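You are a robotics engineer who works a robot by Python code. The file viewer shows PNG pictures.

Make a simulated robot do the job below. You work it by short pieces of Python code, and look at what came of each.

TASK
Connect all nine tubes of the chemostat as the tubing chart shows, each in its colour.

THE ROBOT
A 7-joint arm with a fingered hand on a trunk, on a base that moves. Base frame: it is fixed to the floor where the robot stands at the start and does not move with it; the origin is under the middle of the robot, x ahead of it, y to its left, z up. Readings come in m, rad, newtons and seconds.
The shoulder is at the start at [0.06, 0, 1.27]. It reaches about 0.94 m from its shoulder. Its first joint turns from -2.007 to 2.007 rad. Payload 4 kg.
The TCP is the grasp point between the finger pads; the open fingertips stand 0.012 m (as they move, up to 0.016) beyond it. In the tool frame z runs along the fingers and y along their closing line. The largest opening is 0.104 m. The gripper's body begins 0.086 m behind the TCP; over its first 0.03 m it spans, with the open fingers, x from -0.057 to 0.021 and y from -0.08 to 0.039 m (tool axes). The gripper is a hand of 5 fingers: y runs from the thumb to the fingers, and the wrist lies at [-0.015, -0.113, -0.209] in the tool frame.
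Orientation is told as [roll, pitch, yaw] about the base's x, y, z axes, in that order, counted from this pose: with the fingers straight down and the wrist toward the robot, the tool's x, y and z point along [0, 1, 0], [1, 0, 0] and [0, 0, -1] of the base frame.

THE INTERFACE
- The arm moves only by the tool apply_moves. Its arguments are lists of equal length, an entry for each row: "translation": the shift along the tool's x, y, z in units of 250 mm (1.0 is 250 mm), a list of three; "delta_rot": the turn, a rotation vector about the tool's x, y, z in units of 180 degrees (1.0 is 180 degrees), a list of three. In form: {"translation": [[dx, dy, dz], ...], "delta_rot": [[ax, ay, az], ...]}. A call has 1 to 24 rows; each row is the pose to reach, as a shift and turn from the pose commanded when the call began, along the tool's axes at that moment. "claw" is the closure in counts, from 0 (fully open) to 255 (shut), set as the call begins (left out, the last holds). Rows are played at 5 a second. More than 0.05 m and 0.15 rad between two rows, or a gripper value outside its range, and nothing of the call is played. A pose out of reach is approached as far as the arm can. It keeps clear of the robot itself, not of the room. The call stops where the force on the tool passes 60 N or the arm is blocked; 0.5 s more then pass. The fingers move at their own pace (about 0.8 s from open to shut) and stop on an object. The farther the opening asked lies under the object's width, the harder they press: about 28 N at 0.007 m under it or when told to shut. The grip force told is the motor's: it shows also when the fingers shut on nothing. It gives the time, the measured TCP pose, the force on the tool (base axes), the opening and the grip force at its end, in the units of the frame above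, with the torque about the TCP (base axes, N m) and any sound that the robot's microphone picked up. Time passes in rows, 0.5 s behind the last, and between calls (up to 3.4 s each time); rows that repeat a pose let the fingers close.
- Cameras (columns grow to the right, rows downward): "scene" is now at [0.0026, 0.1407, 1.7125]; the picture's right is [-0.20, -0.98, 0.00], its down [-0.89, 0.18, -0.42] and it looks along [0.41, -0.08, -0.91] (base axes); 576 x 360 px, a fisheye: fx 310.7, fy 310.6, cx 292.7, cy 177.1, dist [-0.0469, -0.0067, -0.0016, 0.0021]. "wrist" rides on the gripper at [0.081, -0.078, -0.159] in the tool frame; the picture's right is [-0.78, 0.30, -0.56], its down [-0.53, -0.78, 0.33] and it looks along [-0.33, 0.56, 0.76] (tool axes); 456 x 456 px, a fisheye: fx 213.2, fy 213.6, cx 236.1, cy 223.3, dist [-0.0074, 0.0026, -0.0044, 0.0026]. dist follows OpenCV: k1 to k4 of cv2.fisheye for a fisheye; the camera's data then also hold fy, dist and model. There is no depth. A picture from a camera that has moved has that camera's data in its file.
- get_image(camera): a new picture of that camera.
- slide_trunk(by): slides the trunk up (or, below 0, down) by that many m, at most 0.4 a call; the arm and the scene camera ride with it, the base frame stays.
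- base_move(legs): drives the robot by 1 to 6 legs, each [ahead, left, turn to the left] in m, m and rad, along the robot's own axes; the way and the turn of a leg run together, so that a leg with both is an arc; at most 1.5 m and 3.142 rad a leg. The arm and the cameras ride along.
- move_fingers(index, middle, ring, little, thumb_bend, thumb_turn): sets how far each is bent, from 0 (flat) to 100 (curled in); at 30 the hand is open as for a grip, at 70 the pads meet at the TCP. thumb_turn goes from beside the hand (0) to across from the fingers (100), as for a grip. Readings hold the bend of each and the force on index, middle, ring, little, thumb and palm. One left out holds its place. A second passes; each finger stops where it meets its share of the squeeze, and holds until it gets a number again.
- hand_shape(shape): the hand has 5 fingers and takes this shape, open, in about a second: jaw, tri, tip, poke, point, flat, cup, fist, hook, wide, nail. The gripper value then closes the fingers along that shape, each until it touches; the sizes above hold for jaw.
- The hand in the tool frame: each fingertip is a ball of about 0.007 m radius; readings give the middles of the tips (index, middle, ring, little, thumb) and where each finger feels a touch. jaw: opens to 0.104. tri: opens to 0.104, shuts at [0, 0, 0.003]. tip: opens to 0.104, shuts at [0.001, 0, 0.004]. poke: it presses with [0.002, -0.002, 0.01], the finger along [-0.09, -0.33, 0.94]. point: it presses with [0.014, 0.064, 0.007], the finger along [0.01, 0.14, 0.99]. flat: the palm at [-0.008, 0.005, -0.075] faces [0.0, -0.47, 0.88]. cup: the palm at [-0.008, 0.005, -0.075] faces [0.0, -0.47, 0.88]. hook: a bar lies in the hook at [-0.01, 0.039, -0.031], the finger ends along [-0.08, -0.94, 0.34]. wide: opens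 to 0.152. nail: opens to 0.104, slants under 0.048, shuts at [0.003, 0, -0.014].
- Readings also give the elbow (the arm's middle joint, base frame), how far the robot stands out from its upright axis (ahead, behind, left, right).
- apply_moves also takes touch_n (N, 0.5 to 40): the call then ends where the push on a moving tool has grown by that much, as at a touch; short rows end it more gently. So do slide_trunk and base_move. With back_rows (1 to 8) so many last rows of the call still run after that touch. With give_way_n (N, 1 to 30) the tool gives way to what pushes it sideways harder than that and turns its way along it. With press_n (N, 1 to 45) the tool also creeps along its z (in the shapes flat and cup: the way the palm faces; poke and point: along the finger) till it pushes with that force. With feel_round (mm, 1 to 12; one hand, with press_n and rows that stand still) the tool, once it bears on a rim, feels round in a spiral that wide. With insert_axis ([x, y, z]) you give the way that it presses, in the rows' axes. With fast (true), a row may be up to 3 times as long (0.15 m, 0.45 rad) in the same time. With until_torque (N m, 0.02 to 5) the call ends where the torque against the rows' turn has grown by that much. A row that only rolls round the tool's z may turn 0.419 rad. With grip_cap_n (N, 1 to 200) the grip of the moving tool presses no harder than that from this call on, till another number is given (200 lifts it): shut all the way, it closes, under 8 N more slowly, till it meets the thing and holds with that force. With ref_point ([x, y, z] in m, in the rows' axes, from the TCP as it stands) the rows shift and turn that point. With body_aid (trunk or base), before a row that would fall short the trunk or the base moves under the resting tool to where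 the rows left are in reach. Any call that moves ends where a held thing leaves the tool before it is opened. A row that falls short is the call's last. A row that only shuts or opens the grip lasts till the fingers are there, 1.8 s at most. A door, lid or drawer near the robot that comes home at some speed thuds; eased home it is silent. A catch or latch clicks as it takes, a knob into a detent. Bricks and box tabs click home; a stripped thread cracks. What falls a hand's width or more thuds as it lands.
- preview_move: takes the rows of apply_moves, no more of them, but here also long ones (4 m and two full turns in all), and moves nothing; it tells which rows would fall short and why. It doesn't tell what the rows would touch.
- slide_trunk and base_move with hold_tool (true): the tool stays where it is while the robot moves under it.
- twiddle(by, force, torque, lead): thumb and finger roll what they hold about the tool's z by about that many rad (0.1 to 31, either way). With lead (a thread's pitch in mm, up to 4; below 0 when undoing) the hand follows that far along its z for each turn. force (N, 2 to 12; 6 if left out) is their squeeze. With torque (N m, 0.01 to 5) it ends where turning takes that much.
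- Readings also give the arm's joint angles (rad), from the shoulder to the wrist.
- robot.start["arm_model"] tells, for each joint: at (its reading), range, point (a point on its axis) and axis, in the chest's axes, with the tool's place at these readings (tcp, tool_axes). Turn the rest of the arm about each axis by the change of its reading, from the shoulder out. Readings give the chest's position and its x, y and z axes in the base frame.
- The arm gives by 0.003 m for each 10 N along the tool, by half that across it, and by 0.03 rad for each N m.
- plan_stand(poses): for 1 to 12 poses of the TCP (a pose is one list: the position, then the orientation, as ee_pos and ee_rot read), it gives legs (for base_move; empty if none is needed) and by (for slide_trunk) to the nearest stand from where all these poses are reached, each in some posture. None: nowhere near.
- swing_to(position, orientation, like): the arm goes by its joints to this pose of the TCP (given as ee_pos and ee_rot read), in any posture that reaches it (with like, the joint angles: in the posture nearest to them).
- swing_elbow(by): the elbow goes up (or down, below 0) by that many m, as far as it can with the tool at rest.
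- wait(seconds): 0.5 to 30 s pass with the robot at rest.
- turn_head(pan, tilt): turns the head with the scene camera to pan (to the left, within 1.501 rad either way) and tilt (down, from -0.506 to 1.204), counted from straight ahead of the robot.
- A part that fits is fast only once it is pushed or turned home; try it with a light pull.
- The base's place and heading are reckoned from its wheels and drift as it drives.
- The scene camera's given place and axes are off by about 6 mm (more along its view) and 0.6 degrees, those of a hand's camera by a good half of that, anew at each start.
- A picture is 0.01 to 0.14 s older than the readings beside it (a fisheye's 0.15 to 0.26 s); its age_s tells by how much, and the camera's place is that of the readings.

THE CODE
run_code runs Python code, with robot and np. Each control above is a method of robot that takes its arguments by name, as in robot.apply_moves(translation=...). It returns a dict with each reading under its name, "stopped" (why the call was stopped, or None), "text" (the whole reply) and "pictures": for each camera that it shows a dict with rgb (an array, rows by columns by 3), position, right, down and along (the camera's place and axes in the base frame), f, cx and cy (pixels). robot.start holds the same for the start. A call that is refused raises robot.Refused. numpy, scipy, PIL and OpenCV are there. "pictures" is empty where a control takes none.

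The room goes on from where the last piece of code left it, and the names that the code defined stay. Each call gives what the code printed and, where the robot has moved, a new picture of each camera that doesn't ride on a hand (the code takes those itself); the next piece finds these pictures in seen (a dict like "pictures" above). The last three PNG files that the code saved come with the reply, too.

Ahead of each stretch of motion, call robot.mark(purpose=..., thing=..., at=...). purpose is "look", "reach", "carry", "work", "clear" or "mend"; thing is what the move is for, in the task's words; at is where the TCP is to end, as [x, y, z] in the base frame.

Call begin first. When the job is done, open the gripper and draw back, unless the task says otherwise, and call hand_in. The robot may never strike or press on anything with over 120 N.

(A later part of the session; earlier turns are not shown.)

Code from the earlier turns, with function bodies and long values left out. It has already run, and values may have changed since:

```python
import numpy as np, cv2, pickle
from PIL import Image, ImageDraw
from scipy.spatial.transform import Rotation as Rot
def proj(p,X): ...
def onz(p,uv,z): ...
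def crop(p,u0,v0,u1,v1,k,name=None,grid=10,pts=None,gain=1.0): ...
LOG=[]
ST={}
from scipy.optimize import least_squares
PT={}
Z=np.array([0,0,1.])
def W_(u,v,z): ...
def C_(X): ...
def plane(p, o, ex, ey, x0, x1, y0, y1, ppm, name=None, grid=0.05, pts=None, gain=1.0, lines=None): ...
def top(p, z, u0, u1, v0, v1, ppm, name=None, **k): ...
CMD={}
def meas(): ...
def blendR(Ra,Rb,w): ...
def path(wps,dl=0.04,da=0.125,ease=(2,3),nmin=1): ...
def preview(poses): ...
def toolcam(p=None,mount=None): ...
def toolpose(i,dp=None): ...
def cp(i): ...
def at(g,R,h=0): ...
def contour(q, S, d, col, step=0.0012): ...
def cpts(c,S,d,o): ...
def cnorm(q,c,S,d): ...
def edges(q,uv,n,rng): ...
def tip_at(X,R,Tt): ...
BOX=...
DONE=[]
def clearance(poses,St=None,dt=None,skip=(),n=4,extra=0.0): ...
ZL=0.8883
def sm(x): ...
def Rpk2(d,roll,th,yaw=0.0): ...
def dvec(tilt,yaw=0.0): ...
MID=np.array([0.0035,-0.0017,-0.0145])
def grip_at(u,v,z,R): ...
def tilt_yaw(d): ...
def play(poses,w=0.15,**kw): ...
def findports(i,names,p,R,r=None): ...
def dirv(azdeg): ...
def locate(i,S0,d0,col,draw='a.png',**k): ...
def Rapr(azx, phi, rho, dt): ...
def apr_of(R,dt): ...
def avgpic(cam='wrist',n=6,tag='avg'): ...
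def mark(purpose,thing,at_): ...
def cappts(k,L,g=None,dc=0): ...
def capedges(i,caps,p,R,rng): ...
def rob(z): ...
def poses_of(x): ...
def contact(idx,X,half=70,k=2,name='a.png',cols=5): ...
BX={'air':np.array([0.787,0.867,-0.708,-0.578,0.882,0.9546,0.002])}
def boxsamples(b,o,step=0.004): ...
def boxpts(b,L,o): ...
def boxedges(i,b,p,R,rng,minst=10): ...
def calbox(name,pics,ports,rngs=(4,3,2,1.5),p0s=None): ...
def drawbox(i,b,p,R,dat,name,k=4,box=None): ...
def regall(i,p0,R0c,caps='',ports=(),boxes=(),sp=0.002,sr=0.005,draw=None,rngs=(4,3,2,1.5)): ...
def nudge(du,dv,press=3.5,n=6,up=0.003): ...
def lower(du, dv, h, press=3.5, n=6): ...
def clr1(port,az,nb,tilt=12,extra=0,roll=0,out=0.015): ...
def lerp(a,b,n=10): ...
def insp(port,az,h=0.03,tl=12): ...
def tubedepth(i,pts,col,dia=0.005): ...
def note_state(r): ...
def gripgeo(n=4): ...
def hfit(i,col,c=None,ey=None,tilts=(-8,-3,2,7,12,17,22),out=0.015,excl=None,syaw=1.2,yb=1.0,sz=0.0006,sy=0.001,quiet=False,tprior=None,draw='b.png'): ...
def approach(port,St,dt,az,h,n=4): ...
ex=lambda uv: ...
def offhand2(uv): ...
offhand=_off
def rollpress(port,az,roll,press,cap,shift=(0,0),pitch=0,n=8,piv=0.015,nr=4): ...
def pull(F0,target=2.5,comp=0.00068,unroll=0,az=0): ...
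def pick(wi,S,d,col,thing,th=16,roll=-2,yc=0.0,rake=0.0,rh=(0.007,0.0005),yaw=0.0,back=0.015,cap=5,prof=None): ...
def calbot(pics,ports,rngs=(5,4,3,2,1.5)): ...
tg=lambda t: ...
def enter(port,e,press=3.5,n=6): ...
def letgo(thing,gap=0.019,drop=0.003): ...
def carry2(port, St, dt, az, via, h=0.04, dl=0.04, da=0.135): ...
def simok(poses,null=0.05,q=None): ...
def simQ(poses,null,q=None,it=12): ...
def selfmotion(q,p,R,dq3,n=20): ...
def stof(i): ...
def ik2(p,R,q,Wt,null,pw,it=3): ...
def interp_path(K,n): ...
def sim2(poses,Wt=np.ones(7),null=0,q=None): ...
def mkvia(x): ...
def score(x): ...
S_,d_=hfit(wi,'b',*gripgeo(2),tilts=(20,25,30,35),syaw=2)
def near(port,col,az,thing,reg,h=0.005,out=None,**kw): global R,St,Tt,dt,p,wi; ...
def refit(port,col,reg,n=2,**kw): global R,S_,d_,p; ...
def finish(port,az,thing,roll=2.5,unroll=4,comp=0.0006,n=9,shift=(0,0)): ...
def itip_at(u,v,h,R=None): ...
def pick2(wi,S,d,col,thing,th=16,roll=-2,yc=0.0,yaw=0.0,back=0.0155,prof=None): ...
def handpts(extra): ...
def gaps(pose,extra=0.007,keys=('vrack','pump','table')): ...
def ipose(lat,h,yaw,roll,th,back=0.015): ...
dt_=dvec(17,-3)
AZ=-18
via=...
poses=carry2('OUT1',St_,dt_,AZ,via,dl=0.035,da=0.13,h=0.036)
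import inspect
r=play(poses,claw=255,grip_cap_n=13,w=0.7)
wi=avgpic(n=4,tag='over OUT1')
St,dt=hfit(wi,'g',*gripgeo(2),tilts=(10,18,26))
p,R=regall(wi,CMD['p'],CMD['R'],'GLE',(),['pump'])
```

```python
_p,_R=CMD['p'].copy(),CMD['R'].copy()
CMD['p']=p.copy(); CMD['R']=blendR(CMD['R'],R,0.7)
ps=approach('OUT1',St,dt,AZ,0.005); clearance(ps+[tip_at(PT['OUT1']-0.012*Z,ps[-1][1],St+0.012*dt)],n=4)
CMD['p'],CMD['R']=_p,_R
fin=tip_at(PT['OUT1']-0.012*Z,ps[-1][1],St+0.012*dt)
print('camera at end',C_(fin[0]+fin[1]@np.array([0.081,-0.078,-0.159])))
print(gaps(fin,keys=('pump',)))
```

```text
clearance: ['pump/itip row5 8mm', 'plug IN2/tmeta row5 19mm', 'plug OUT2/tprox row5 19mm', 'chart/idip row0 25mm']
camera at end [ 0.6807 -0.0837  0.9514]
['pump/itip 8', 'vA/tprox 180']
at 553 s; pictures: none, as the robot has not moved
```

```python
r=near('OUT1','g',AZ,'green tube into OUT 1',None)
refit('OUT1','g',('GLE',(),['pump']))
```

```text
clearance: ['pump/itip row5 8mm', 'plug IN2/tmeta row5 19mm', 'plug OUT2/tprox row5 19mm']
t 554.5 uvz [ 0.8729 -0.0638  1.0033] F(uvz) [-0.4  0.6 -0.2] w 0.007 g 12.6 ff [12.6, 0.0, 0.0, 0.0, 10.8, 0.0] q [-1.33  1.7  -1.24  1.61  0.19 -0.64 -0.04] stop None ['touch: [[0.0009, 0.0059, -0.0098], -, -, -, [0.0025, -0.0072, -0.0117]]']
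   err mm [1.1 0.3 2.9] mrad [-1.5  1.8  0.3]
regall shift [-3.4 -3.1  1.5] mrad [ 6.1 -5.3 -7.7] sd [0.32 0.6  0.08] cost 1.04 n 161 {}
[  1.7  -0.7 -11.2] [0.013 0.989 0.147]
  start 12: tilt 15.0 yaw -0.4 out 15.6 tip [28.4 -1.9 -3.5] prior [ 0.2 -0.2  1.3  0. ] score 0.65
  start 16: tilt 15.1 yaw -0.4 out 15.6 tip [28.4 -1.8 -3.4] prior [ 0.2 -0.2  1.3  0. ] score 0.68
  start 19: tilt 15.1 yaw -0.3 out 15.6 tip [28.4 -1.8 -3.4] prior [ 0.2 -0.2  1.3  0. ] score 0.62
best tilt 15.1 yaw -0.3 tip [28.4 -1.8 -3.4] score 0.62
tip-port [-2.535  -2.6853  6.7693] [-0.0235  0.0147 -0.9996]
at 555 s; pictures: scene, w.png, b.png
```

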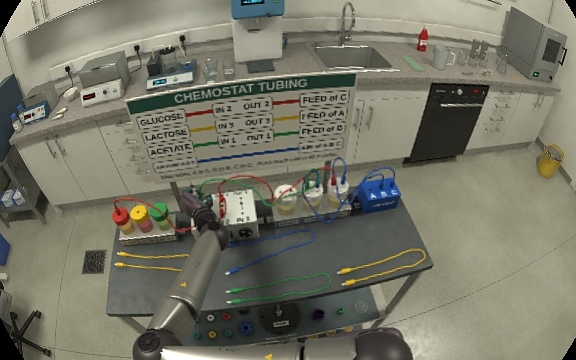

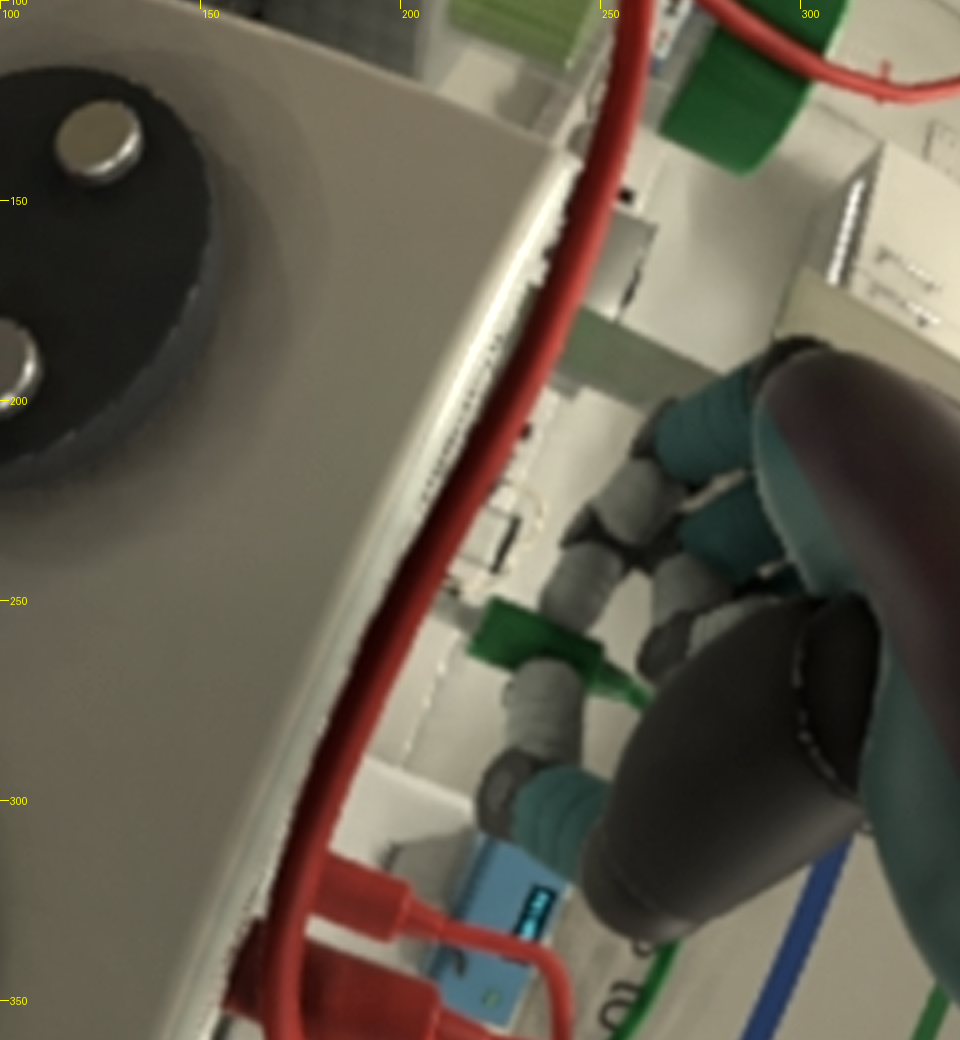

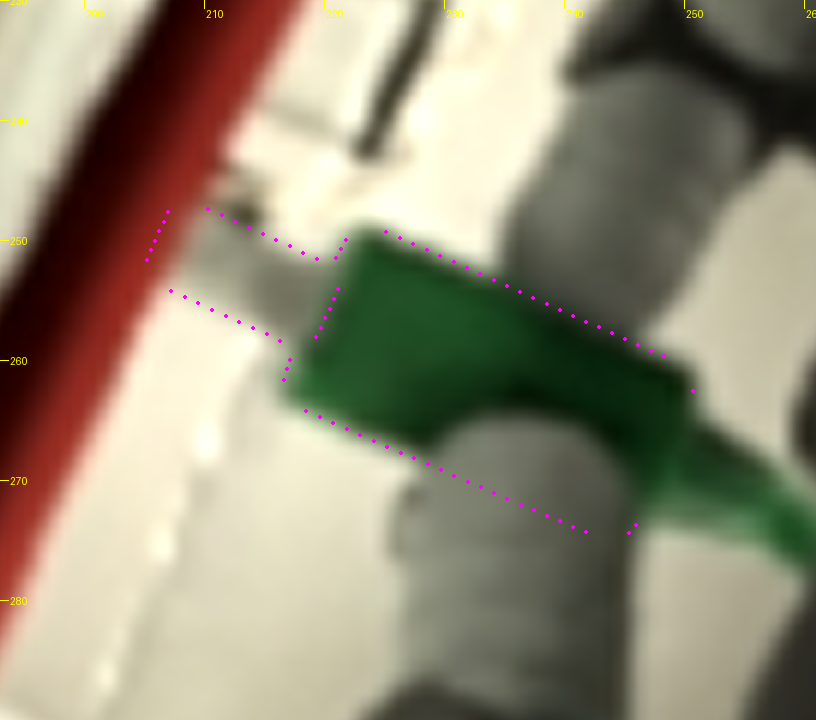

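```python
p1,R1=regall(wi,CMD['p'],CMD['R'],'',(),['pump'],draw='a.png')
p2,R2=regall(wi,CMD['p'],CMD['R'],'GLE',(),[],draw='b.png')
T_=S_+0.012*d_
for pp,RR in ((CMD['p'],CMD['R']),meas(),(p1,R1),(p2,R2),(p,R)): print(np.round(C_(pp+RR@T_-PT['OUT1'])*1000,1))
wprev=[j for j,l in enumerate(LOG) if l.get('tag')=='over OUT1'][-1]; print(wprev,wi)
crop(cp(wi),0,0,456,456,2,'w.png')
```

```text
regall shift [-0.2 -0.1  0.7] mrad [-0.1  2.  -0.5] sd [1.02 1.7  0.08] cost 0.56 n 95 {}
regall shift [3.6 1.5 2.9] mrad [3.8 2.7 9.6] sd [0.47 0.73 0.41] cost 0.55 n 65 {}
[0.7 0.2 5.3]
[1.8 0.5 8.3]
[0.5 0.1 6.1]
[4.2 1.7 8.3]
[-2.5 -2.7  6.8]
253 254
at 555 s; pictures: a.png, b.png, w.png
```

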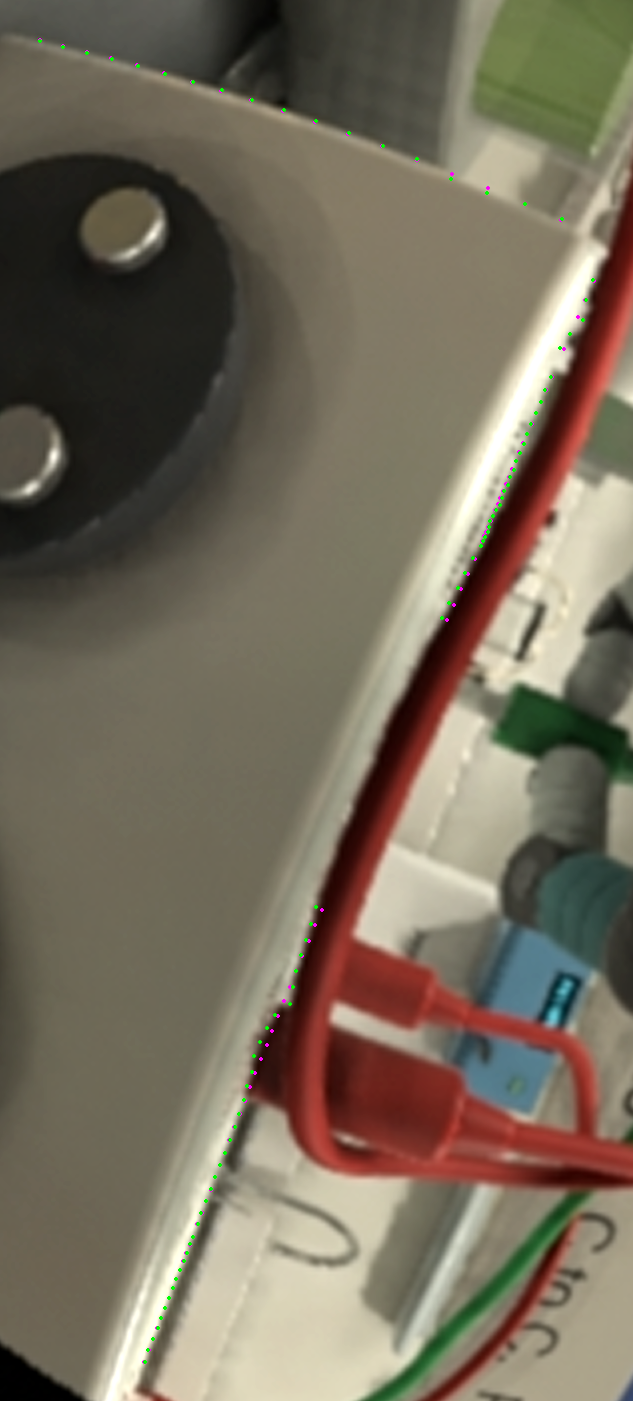

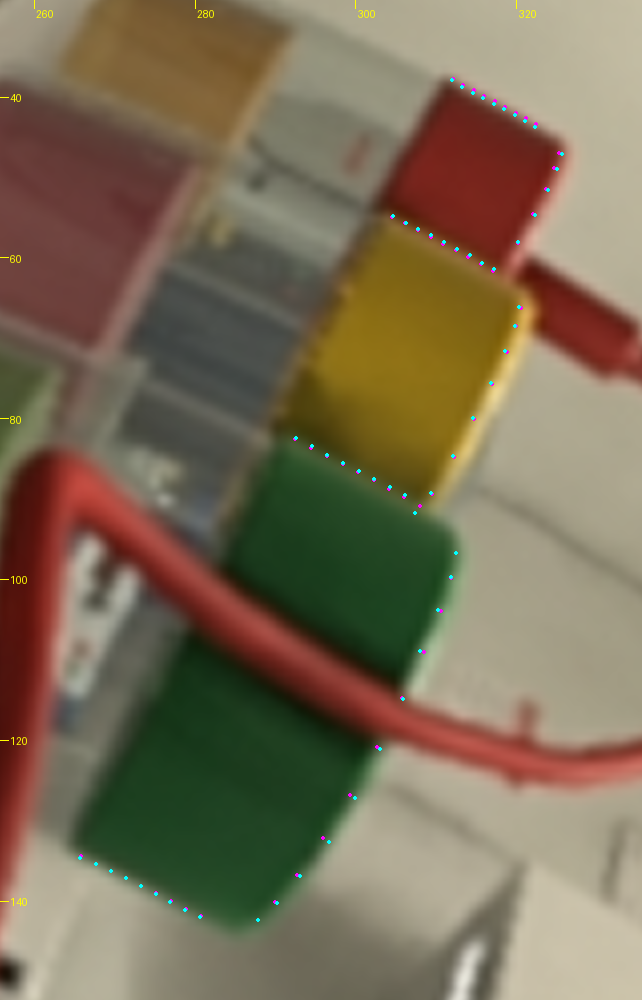

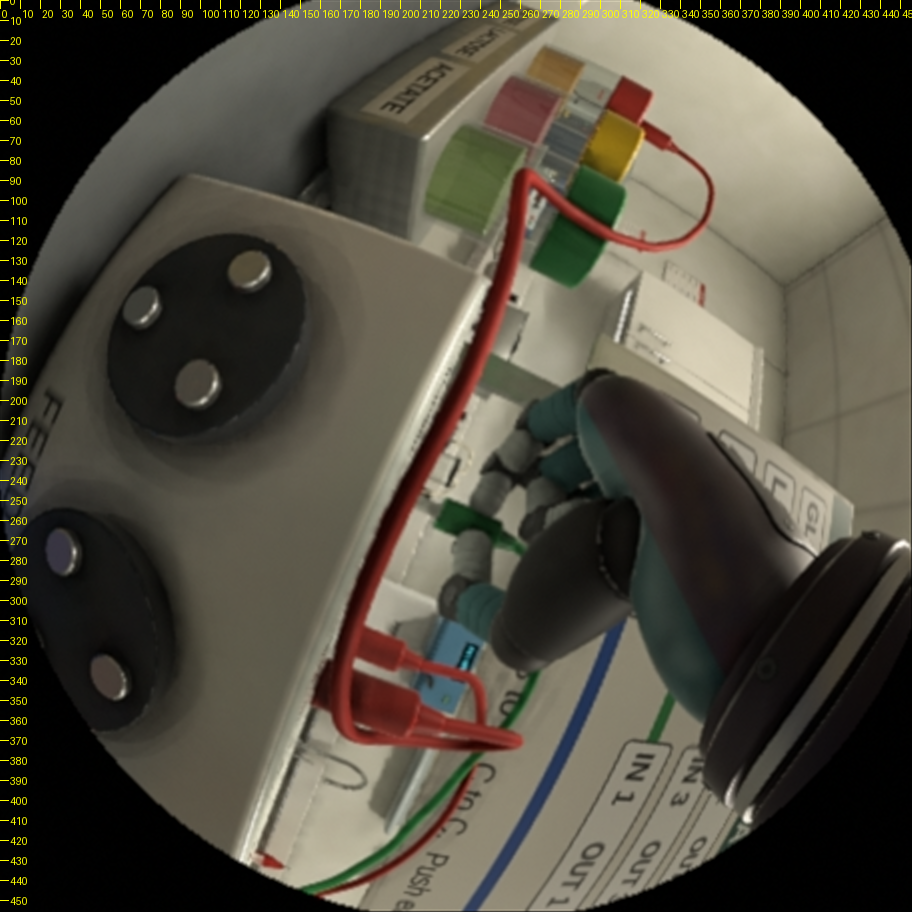

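```python
crop(cp(wprev),100,180,200,380,6,'a.png',grid=10,gain=1.0)
```

```text
at 555 s; pictures: a.png
```

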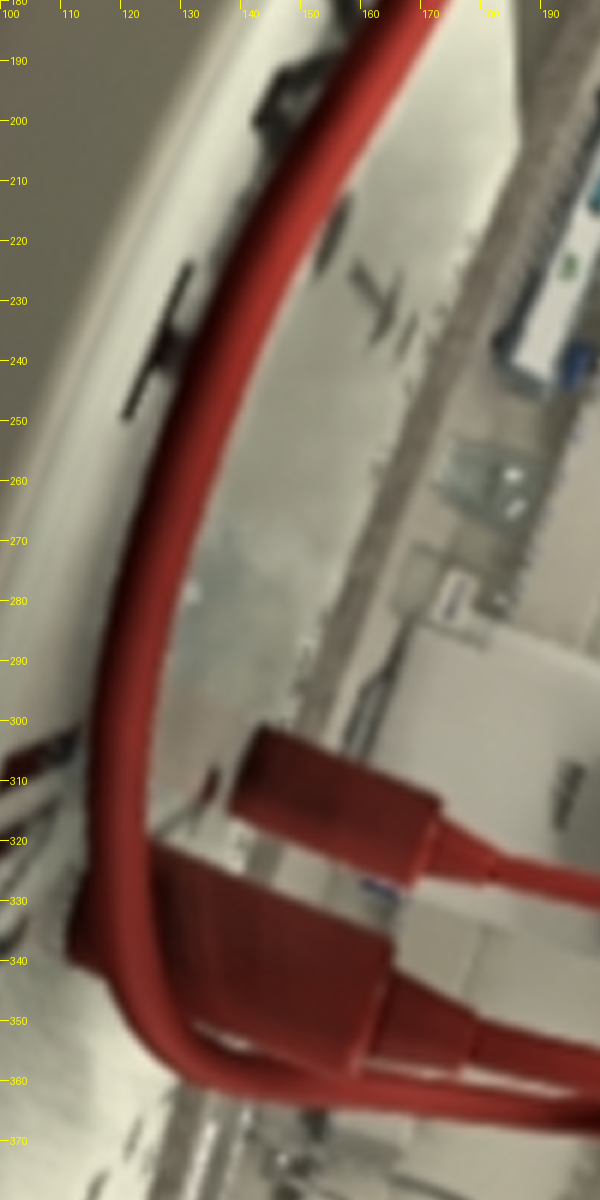

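```python
def plugedges(i,port,col,p,R,rng,minst=12):
    tc=toolcam(LOG[i]); S=(PT[port]-p)@R; d=(-Z)@R; cc=contour(tc,S,d,col,0.0012); uv,n=cnorm(tc,cc,S,d)
    X=cpts(cc,S,d,np.array(tc['position'])); s=(X-S)@d
    ok=offhand(uv)&(s<-0.0015); cc,uv,n=cc[ok],uv[ok],n[ok]
    tt,st=edges(LOG[i],uv,n,rng); m=st>minst
    return cc[m],(uv+tt[:,None]*n)[m],n[m],np.clip(st[m]/35,0.25,1)
def regall2(i,p0,R0c,caps='',ports=(),boxes=(),plugs=(),sp=0.002,sr=0.005,draw=None,rngs=(4,3,2,1.5),wp=0.3):
    tc=toolcam(LOG[i]); x=np.zeros(6); obs=ports if isinstance(ports,dict) else None
    def pose(x): return p0+x[:3],Rot.from_rotvec(x[3:]).as_matrix()@R0c
    for rng_ in rngs:
        p,R=pose(x); dat=capedges(i,caps,p,R,rng_); ob=obs if obs is not None else findports(i,ports,p,R); bd={k:boxedges(i,BX[k],p,R,rng_) for k in boxes}
        pd={k:plugedges(i,*k,p,R,rng_) for k in plugs}
        def f(x):
            p,R=pose(x); out=[rob(((proj(tc,(cappts(k,L)-p)@R)-e)*n).sum(1)*w/0.35) for k,L,e,n,w in dat]
            out+=[rob(((proj(tc,(boxpts(BX[k],L,o)-p)@R)-e)*n).sum(1)*w/0.4) for k,(L,e,n,w,o) in bd.items()]
            out+=[rob(((cnorm(tc,cc,(PT[k[0]]-p)@R,(-Z)@R)[0]-e)*n).sum(1)*w/wp) for k,(cc,e,n,w) in pd.items() if len(cc)]
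            if ob: out.append(rob(((proj(tc,(np.array([PT[k] for k in ob])-p)@R)-np.array(list(ob.values())))/0.25).ravel()))
            return np.concatenate(out+[x[:3]/sp,x[3:]/sr])
        s=least_squares(f,x,x_scale=1e-3); x=s.x
    p,R=pose(x); sd=np.sqrt(np.diag(np.linalg.inv(s.jac.T@s.jac)))
    print('regall2 shift',np.round(C_(x[:3])*1000,1),'mrad',np.round(C_(x[3:])*1000,1),'sd',np.round(sd[:3]*1000,2),'cost %.2f n %d'%(2*s.cost/len(s.fun),len(s.fun)),{k:np.round(proj(tc,(PT[k]-p)@R)[0]-v,1).tolist() for k,v in ob.items()})
    if draw and pd:
        uv=np.vstack([cnorm(tc,cc,(PT[k[0]]-p)@R,(-Z)@R)[0] for k,(cc,e,n,w) in pd.items() if len(cc)]); e=np.vstack([v[1] for v in pd.values() if len(v[0])])
        box=(int(uv[:,0].min()-10),int(uv[:,1].min()-10),int(uv[:,0].max()+10),int(uv[:,1].max()+10)); k=int(np.clip(900/max(box[2]-box[0],box[3]-box[1]),2,10))
        I=crop(LOG[i],*box,k,grid=0,gain=1.2); D_=ImageDraw.Draw(I)
        for pts,c in((uv,(255,0,255)),(e,(0,255,0))):
            for x_,y_ in (pts-box[:2])*k: D_.ellipse([x_-1.5,y_-1.5,x_+1.5,y_+1.5],fill=c)
        I.save(draw)
    return p,R
PL=[('OUT2','r'),('IN2','r')]
p3,R3=regall2(wi,CMD['p'],CMD['R'],'',(),['pump'],PL,draw='a.png'); print(np.round(C_(p3+R3@T_-PT['OUT1'])*1000,1))
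p4,R4=regall2(wi,CMD['p'],CMD['R'],'GLE',(),['pump'],PL); print(np.round(C_(p4+R4@T_-PT['OUT1'])*1000,1))
pa,Ra=toolpose(wprev)[:2]
p5,R5=regall2(wprev,pa,Ra,'',(),['pump'],PL,draw='b.png'); print(np.round(C_(p5+R5@(St+0.012*dt)-PT['OUT1'])*1000,1))
print('ports in prev picture',{k:np.round(proj(toolcam(LOG[wprev]),(PT[k]-p5)@R5)[0],1) for k in ('OUT1','IN1')})
```

```text
regall2 shift [0.1 0.7 0.7] mrad [-0.1  1.4  6.3] sd [0.11 0.05 0.07] cost 0.56 n 157 {}
[0.8 0.8 6. ]
regall2 shift [0.4 0.4 0.9] mrad [1.7 0.4 1.5] sd [0.08 0.05 0.07] cost 0.85 n 209 {}
[1.1 0.6 6.2]
regall2 shift [-0.   0.9 -2.1] mrad [ 0.3 -4.3  4.7] sd [0.14 0.06 0.06] cost 0.42 n 166 {}
[ 3.7  2.4 31.7]
ports in prev picture {'OUT1': array([167.5, 236.8]), 'IN1': array([156. , 219.6])}
at 555 s; pictures: a.png, b.png
```

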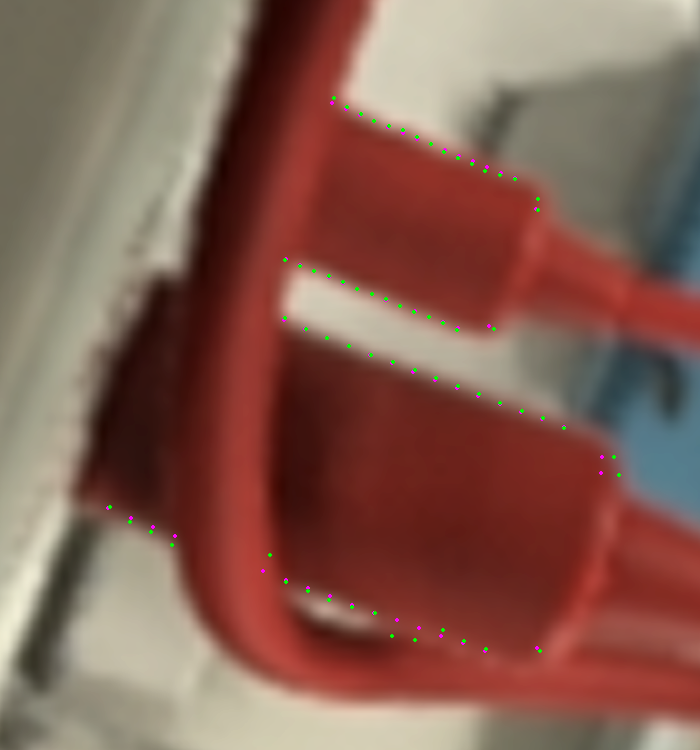

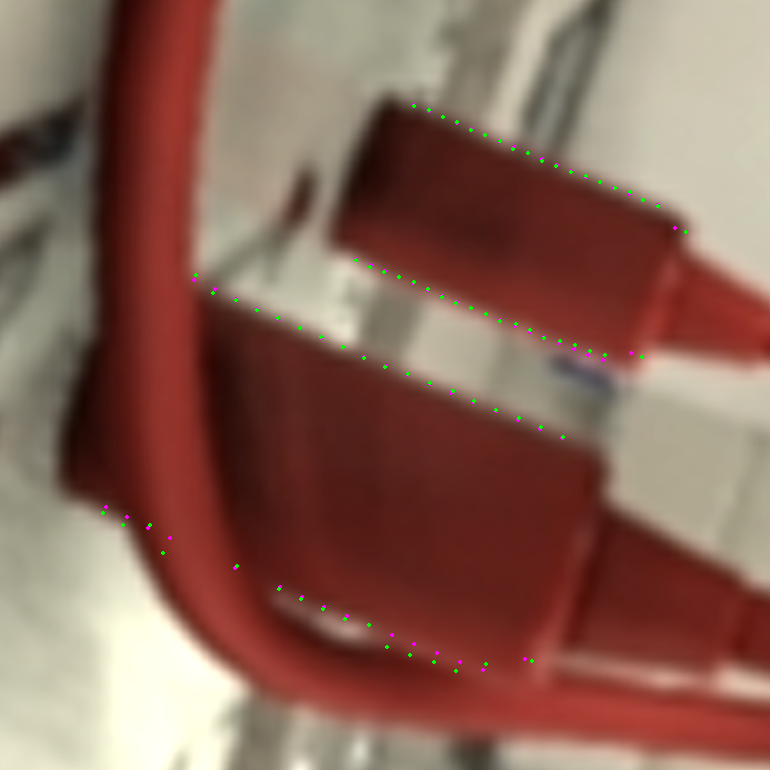

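```python
p,R=p3,R3
St=(St+S_)/2; dt=(dt+d_)/np.linalg.norm(dt+d_); Tt=St+0.012*dt
e=C_(p+R@Tt-PT['OUT1']); print(e*1000)
dep=enter('OUT1',e)
if dep>0.0025: r=finish('OUT1',AZ,'green tube in OUT 1',roll=4)
wi=avgpic(n=2,tag='OUT1 in'); crop(cp(wi),100,100,340,360,4,'w.png',grid=50,gain=1.1)
```

```text
[0.4459 0.6887 5.8816]
t 556.6 uvz [ 0.8725 -0.0643  0.9932] F(uvz) [-0.   0.2  2.5] w 0.0069 g 12.6 ff [11.6, 0.0, 0.0, 0.0, 10.3, 0.1] q [-1.33  1.72 -1.24  1.6   0.22 -0.64 -0.05] stop None ['mean force: [0.09, -0.13, 2.79]', 'touch: [[0.0012, 0.0051, -0.0108], -, -, -, [0.0028, -0.0068, -0.0119]]']
depth by readings 4.2 mm [0.0032, 0.0107, -0.0133] [0.002, -0.0122, -0.0163] None
t 558.7 uvz [ 0.8699 -0.0651  0.9817] F(uvz) [-3.  -0.3 17.5] w 0.0067 g 23.7 ff [22.7, 0.1, 0.0, 0.1, 24.7, 0.0] q [-1.34  1.78 -1.23  1.58  0.36 -0.66 -0.07] stop None ['mean force: [-1.5, -1.6, 12.81]', 'touch: [[0.0009, 0.0059, -0.0096], -, -, -, [0.0002, -0.0072, -0.0109]]', 'heard: snap']
sank 11.6 [0.0032, 0.0107, -0.0133] [-0.0013, -0.0105, -0.0156] M about grip uvz [ 0.018 -0.132  0.007] heard snap
t 560.4 uvz [ 0.8707 -0.0638  0.9861] F(uvz) [-1.8 -1.2 -2.3] w 0.0068 g 9.1 ff [9.0, 0.1, 0.0, 0.0, 10.2, 0.0] q [-1.34  1.74 -1.23  1.59  0.26 -0.63 -0.07] stop None ['mean force: [-1.83, -1.34, -2.07]', 'touch: [[0.0055, 0.0053, -0.0093], -, -, -, [0.004, -0.0075, -0.0117]]']
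   err mm [ 0.1  1.3 -8. ] mrad [ 0.7 -1.  -2.7]
rose 4.4 None mean F [-1.83, -1.34, -2.07] [0.0034, 0.0091, -0.0141]
at 560 s; pictures: scene, w.png
```

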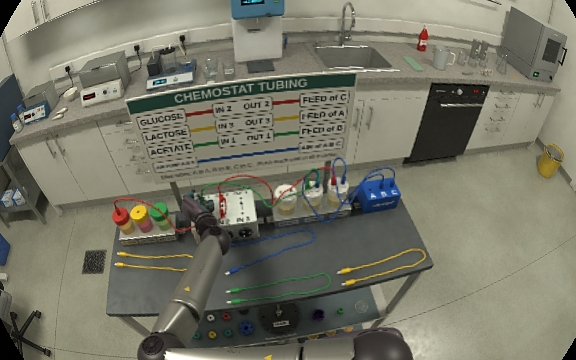

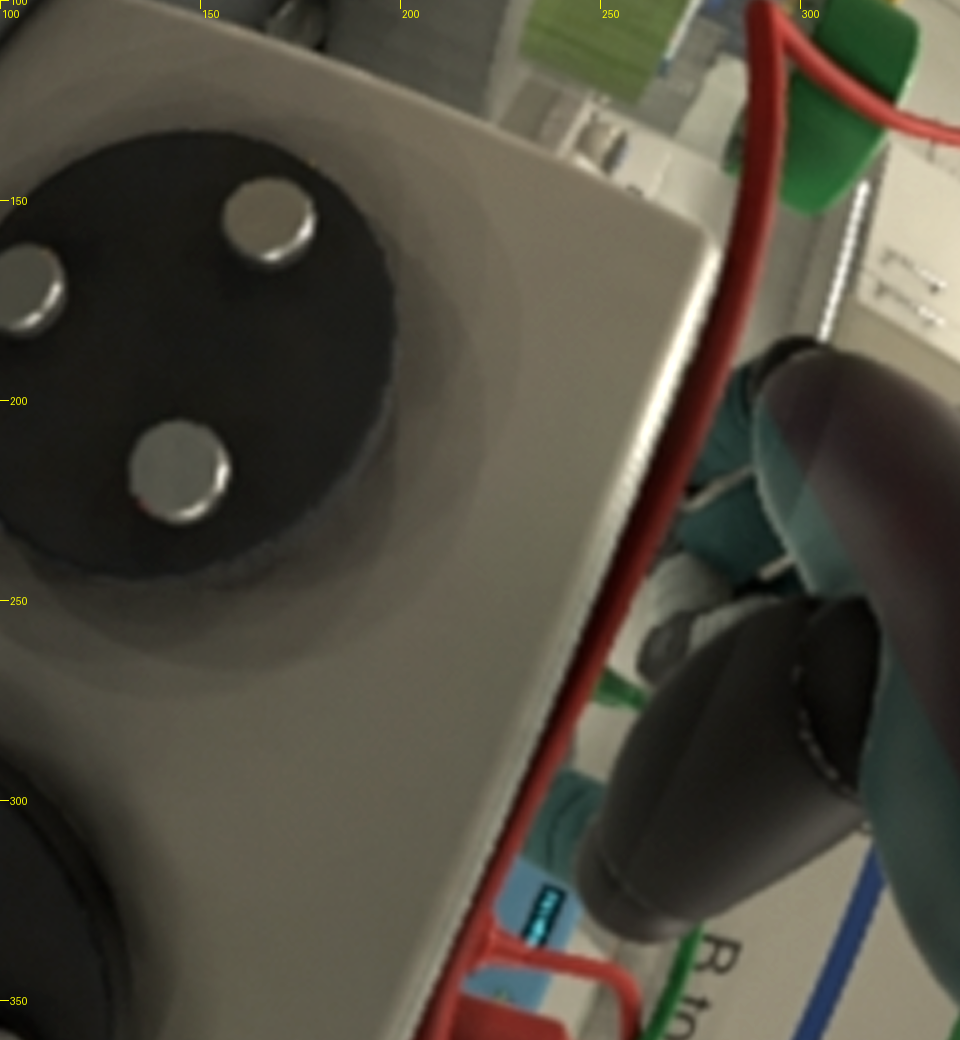

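```python
print(DONE)
si=avgpic('scene',n=4,tag='scene after OUT1')
crop(cp(si),180,140,450,320,6,'a.png',grid=20,gain=1.1)
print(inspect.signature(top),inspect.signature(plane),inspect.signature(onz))
print(BOX)
```

```text
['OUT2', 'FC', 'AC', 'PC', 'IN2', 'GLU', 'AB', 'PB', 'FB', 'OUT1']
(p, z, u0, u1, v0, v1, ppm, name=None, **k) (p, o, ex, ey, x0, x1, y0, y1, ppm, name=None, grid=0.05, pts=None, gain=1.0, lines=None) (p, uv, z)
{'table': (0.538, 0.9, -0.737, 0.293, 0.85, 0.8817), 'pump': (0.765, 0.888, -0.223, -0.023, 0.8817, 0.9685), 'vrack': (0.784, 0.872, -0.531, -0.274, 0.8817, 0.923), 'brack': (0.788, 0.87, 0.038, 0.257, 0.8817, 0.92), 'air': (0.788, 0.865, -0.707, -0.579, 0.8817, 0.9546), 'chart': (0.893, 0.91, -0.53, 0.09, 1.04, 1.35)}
at 560 s; pictures: a.png
```

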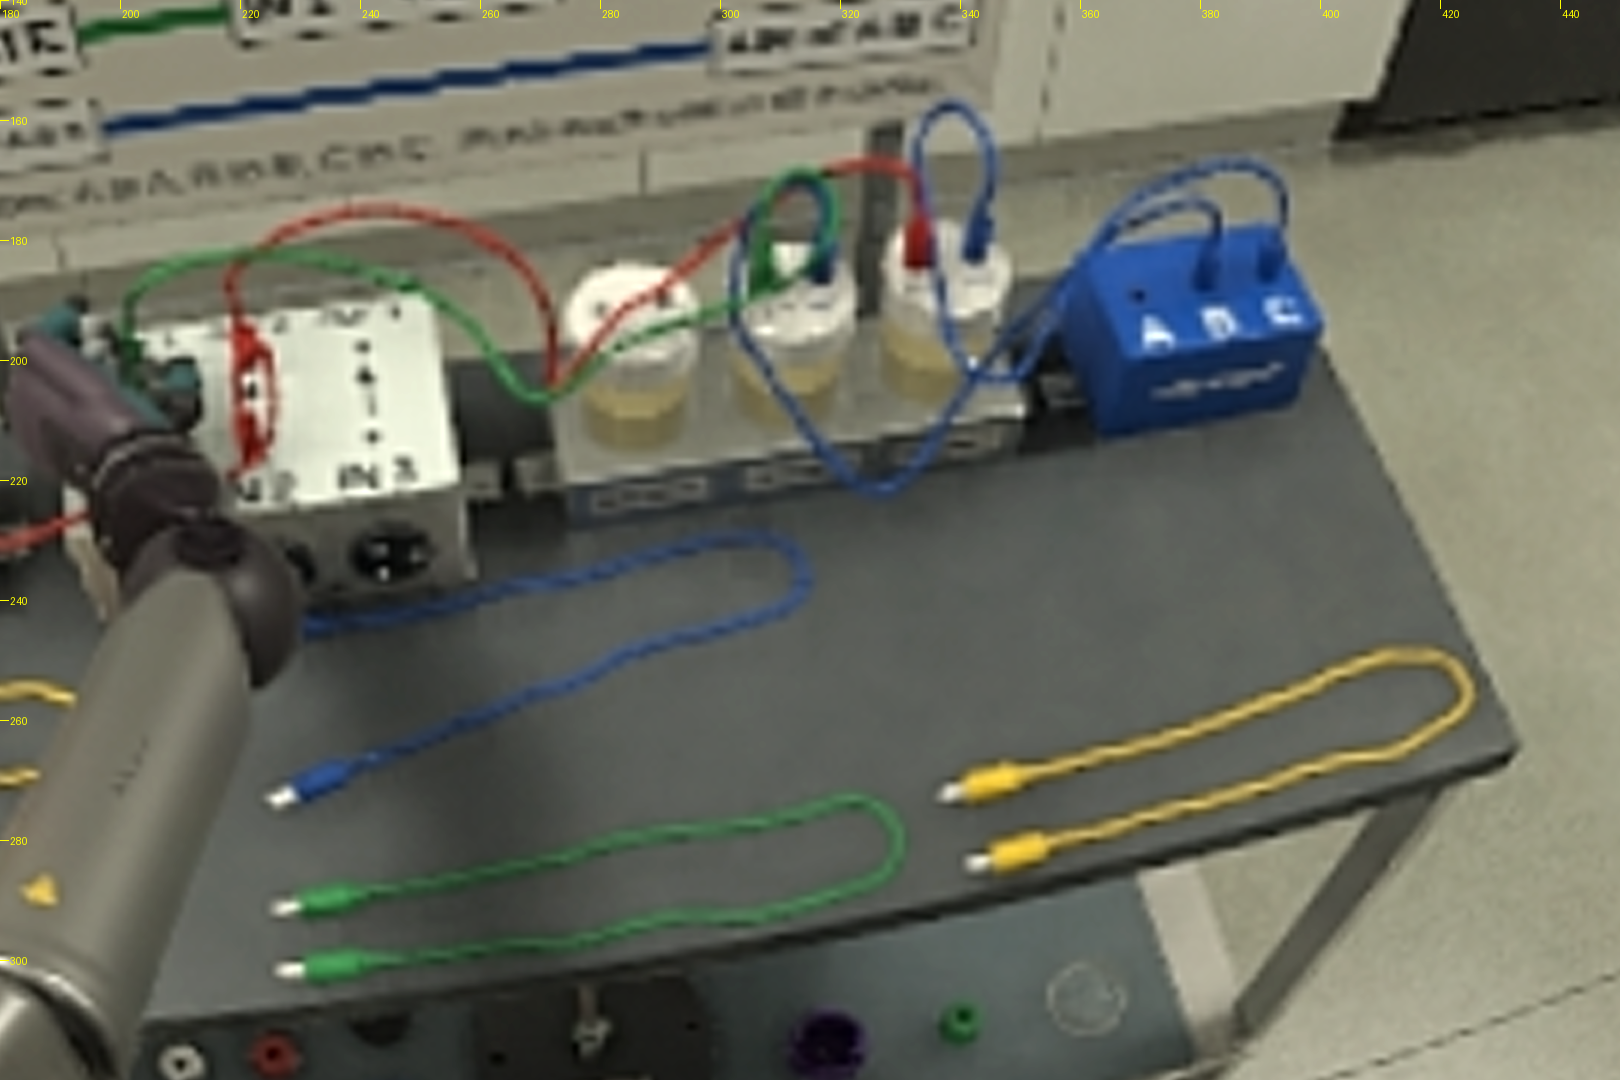

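```python
q=cp(si)
def px(x,y): return (180+x/6,140+y/6)
def tr(pts,z=0.8845): return np.array([C_(np.ravel(onz(q,np.array(px(*a)),z))) for a in pts])
B2=tr([(270,802),(296,793),(345,771),(430,736),(510,703),(570,684),(635,652),(720,628),(785,605),(807,575),(790,548),(740,538),(660,553),(580,578),(510,590),(440,612),(370,622),(305,630)])
print(np.round(B2[:,:2],3)); print('len',np.linalg.norm(np.diff(B2[2:],axis=0),axis=1).sum())
for nm,a in (('b2b',[(270,802),(296,793),(345,771)]),('g1a',[(274,910),(300,905),(355,896)]),('g1b',[(277,970),(304,968),(362,962)]),('y2a',[(940,796),(963,788),(1018,776)]),('y2b',[(967,865),(990,858),(1045,846)])): print(nm,np.round(tr(a,0.8885)[:,:2],4).tolist())
print(np.round(ST['joint angles'],2), C_(np.array(ST['elbow'])) if 'elbow' in ST else ST.keys())
```

```text
[[ 0.647 -0.104]
 [ 0.651 -0.118]
 [ 0.659 -0.143]
 [ 0.673 -0.187]
 [ 0.685 -0.23 ]
 [ 0.691 -0.261]
 [ 0.703 -0.297]
 [ 0.709 -0.342]
 [ 0.717 -0.378]
 [ 0.733 -0.394]
 [ 0.751 -0.389]
 [ 0.763 -0.364]
 [ 0.761 -0.321]
 [ 0.754 -0.277]
 [ 0.753 -0.24 ]
 [ 0.745 -0.202]
 [ 0.745 -0.165]
 [ 0.746 -0.131]]
len 0.5461048103086016
b2b [[0.6452, -0.1047], [0.6484, -0.118], [0.6572, -0.1435]]
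g1a [[0.5862, -0.1013], [0.5873, -0.114], [0.5884, -0.1408]]
g1b [[0.5546, -0.0996], [0.5541, -0.1124], [0.5535, -0.1399]]
y2a [[0.5892, -0.4255], [0.5909, -0.4377], [0.5909, -0.4663]]
y2b [[0.5496, -0.4281], [0.5506, -0.44], [0.5503, -0.468]]
[-1.34  1.74 -1.23  1.59  0.26 -0.63 -0.07] [ 0.3319 -0.0165  1.1738]
at 560 s; pictures: none, as the robot has not moved
```

```python
S=W_(0.6484,-0.118,ZL); d=dirv(108.5); col='b'
Rp=Rpk2(d,-1,17); g=S-0.016*d; g[2]=0.8888
hov=at(g-0.0028*Rp[:,1]*[1,1,0],Rp,0.027)
dt_=dvec(17,-3)
print(np.round(apr_of(Rp,dt_),1),np.round(apr_of(CMD['R'],dt_),1))
def retreat(p0,R0c,mids,hov,b=0.035,up=0.006):
    return path([(p0-b*R0c[:,2]*[1,1,0]+up*Z,R0c)]+[grip_at(m[0],m[1],m[2],Rapr(*m[3:],dt_)) for m in mids]+[hov])
p0,R0c=CMD['p']-0.003*Z,CMD['R'].copy()
mids=[(0.765,-0.038,1.015,160,85,0),(0.69,-0.065,1.01,143,58,0),(0.66,-0.115,0.96,118,20,0)]
ps=retreat(p0,R0c,mids,hov); print(len(ps)); clearance(ps,n=5); Q,e=sim2(ps); print(np.round(Q[::2],2),e); preview(ps)
```

```text
[111.5   0.1   1.9] [-102.3   87.3  -95. ]
19
clearance: ['plug OUT1/itip row0 7mm', 'pump/itip row0 11mm', 'plug IN2/tmcp row0 20mm', 'table/itip row18 27mm', 'plug OUT2/tprox row0 32mm']
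[[-1.34  1.74 -1.23  1.59  0.26 -0.63 -0.07]
 [-1.45  1.73 -1.21  1.68  0.28 -0.61 -0.07]
 [-1.61  1.52 -1.14  1.87  0.2  -0.54  0.  ]
 [-1.61  1.29 -1.05  1.94  0.08 -0.4   0.07]
 [-1.51  1.08 -0.93  1.97 -0.01 -0.29  0.12]
 [-1.36  0.93 -0.79  1.99 -0.06 -0.23  0.19]
 [-1.17  0.84 -0.62  2.01 -0.08 -0.22  0.27]
 [-0.89  0.8  -0.4   2.04 -0.14 -0.29  0.37]
 [-0.58  0.84 -0.16  2.08 -0.29 -0.45  0.5 ]
 [-0.4   0.92 -0.06  2.08 -0.4  -0.59  0.58]] 3.7031244970912725e-11
19 rows; every row is in reach
fingertips at the last pose, as now bent (base frame): [[0.665, 0.126, 0.916], [0.672, 0.099, 0.955], [0.682, 0.085, 0.957], [0.689, 0.074, 0.958], [0.648, 0.112, 0.917]]
at 560 s; pictures: scene
```

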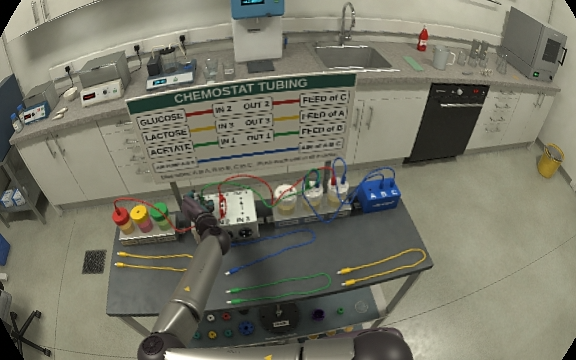

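```python
p0,R0c=letgo('green tube in OUT 1',gap=0.018)
ps=retreat(p0,R0c,mids,hov)
mark('reach','blue tube',at(g,Rp)[0])
r=play(ps,w=0.7); print(np.round(r['joint angles'],2))
wi=avgpic(n=3,tag='hover b2b'); crop(cp(wi),0,0,456,456,2,'w.png')
S,d=locate(wi,S,d,col,rng=0.012,daz=18,sz=0.0007,sd_=0.06); print(C_(S),C_(d))
```

```text
t 561.4 uvz [ 0.871  -0.0637  0.9834] F(uvz) [-0.  -0.3 -0.7] w 0.0172 g 0.3 ff [0.0, 0.0, 0.0, 0.1, 0.0, 0.1] q [-1.33  1.75 -1.23  1.58  0.26 -0.63 -0.07] stop None []
   err mm [0.4 0.1 0.2] mrad [ 2.   0.1 -0. ]
t 565.8 uvz [ 0.6527 -0.1328  0.9018] F(uvz) [-0.4  0.1  0.2] w 0.0173 g 0.1 ff [0.1, 0.0, 0.1, 0.0, 0.0, 0.1] q [-0.37  0.93 -0.05  2.08 -0.44 -0.61  0.61] stop None []
   err mm [ 1.4 -0.8  0.6] mrad [-0.4  5.5 -1.2]
[-0.37  0.93 -0.05  2.08 -0.44 -0.61  0.61]
search score 1.41
lying S [ 0.649  -0.1172  0.8885] az 109.0 el 0.3 cost 0.32
[ 0.649  -0.1172  0.8885] [-0.3258  0.9454  0.0054]
at 566 s; pictures: scene, w.png, a.png
```

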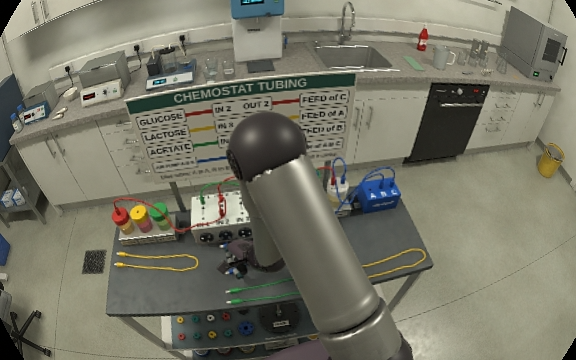

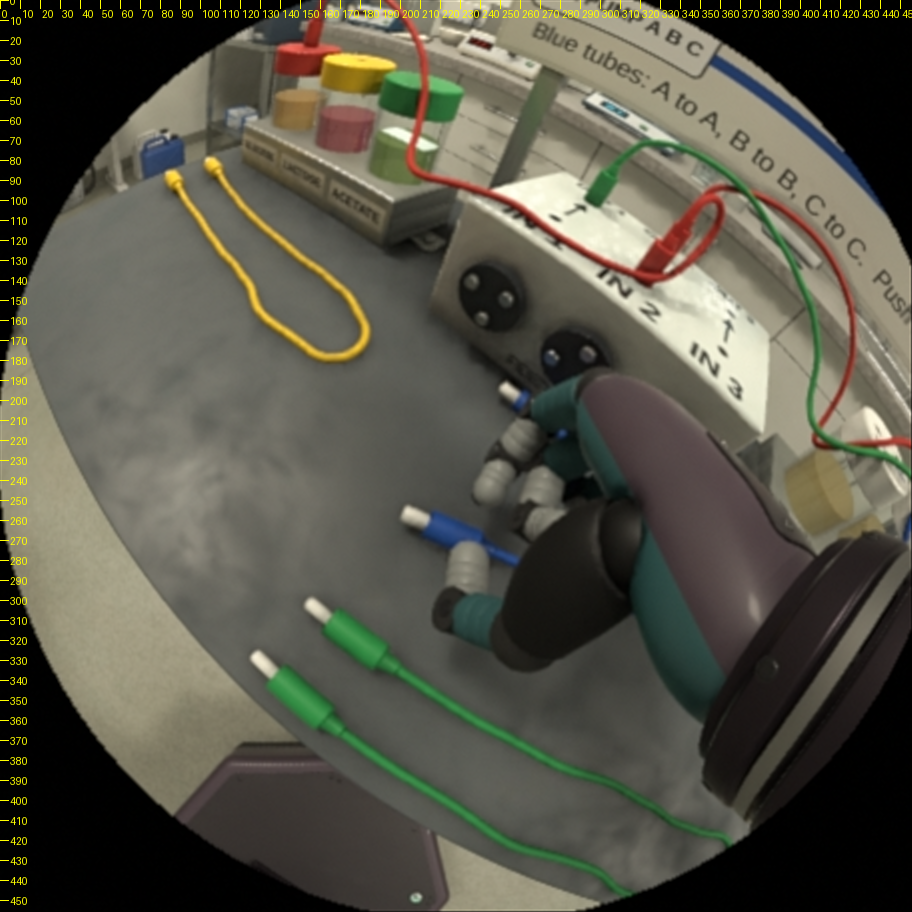

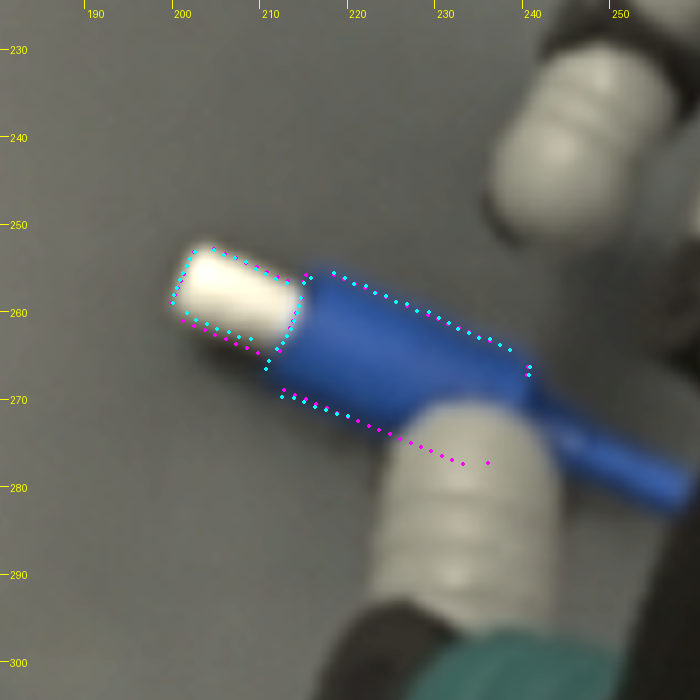

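```python
G1={}
for nm,(u_,v_) in (('g1a',(0.5873,-0.114)),('g1b',(0.5541,-0.1124))):
    G1[nm]=locate(wi,W_(u_,v_,ZL),dirv(90),'g',rng=0.008,daz=12,sz=0.0007,sd_=0.06,draw=None)
res=pick(wi,S,d,col,'blue tube',th=17,roll=-1,yc=-0.0028,rake=0.0,back=0.016)
if res: wi,St,dt=res; print(np.round(St*1000,1),tilt_yaw(dt))
```

```text
search score 1.50
lying S [ 0.5871 -0.1145  0.8881] az 94.1 el -2.3 cost 0.32
search score 1.50
lying S [ 0.554  -0.1136  0.8887] az 90.9 el -1.0 cost 0.24
t 568.4 uvz [ 0.6519 -0.13    0.8743] F(uvz) [-0.5 -0.2  0.3] w 0.018 g 0.2 ff [0.0, 0.1, 0.1, 0.1, 0.0, 0.0] q [-0.39  1.02 -0.06  2.04 -0.41 -0.66  0.57] stop stopped in row 10: the force on the tool changed by as much as was asked; the commanded pose now lies on the row's line, as far along as the tool got ["stopped in row 10: the force on the tool changed by as much as was asked; the commanded pose now lies on the row's line, as far along as the tool got"]
pinch centre off goal mm [-0.1  1.1  0.1] None
t 570.5 uvz [ 0.6501 -0.1326  0.872 ] F(uvz) [-0.9  0.5  2.7] w 0.009 g 5.1 ff [4.7, 0.1, 0.1, 0.0, 6.2, 0.0] q [-0.39  1.02 -0.06  2.04 -0.41 -0.66  0.57] stop None ['mean force: [-0.33, -0.38, 3.63]', 'touch: [[0.0026, 0.0059, -0.0148], -, -, -, [0.0003, -0.0108, -0.0117]]']
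[0.0033, 0.0109, -0.0143] [0.0034, -0.0136, -0.0159] [[0.0026, 0.0059, -0.0148], None, None, None, [0.0003, -0.0108, -0.0117]]
contact middle [  1.4  -2.4 -13.3]
  start 17: tilt 18.2 yaw -2.0 out 16.3 tip [28.4 -2.4 -3.9] prior [ 2.3 -0.7 -0.8 -0.3] score 0.72
  start 21: tilt 20.9 yaw -1.0 out 16.1 tip [27.9 -1.9 -2.9] prior [ 2.3 -1.  -0.3  0.6] score 0.72
best tilt 20.9 yaw -1.0 tip [27.9 -1.9 -2.9] score 0.72
[16.7 -1.6 -7.2] (np.float64(20.90477795882323), np.float64(-0.9895541487972535))
at 571 s; pictures: scene, b.png
```

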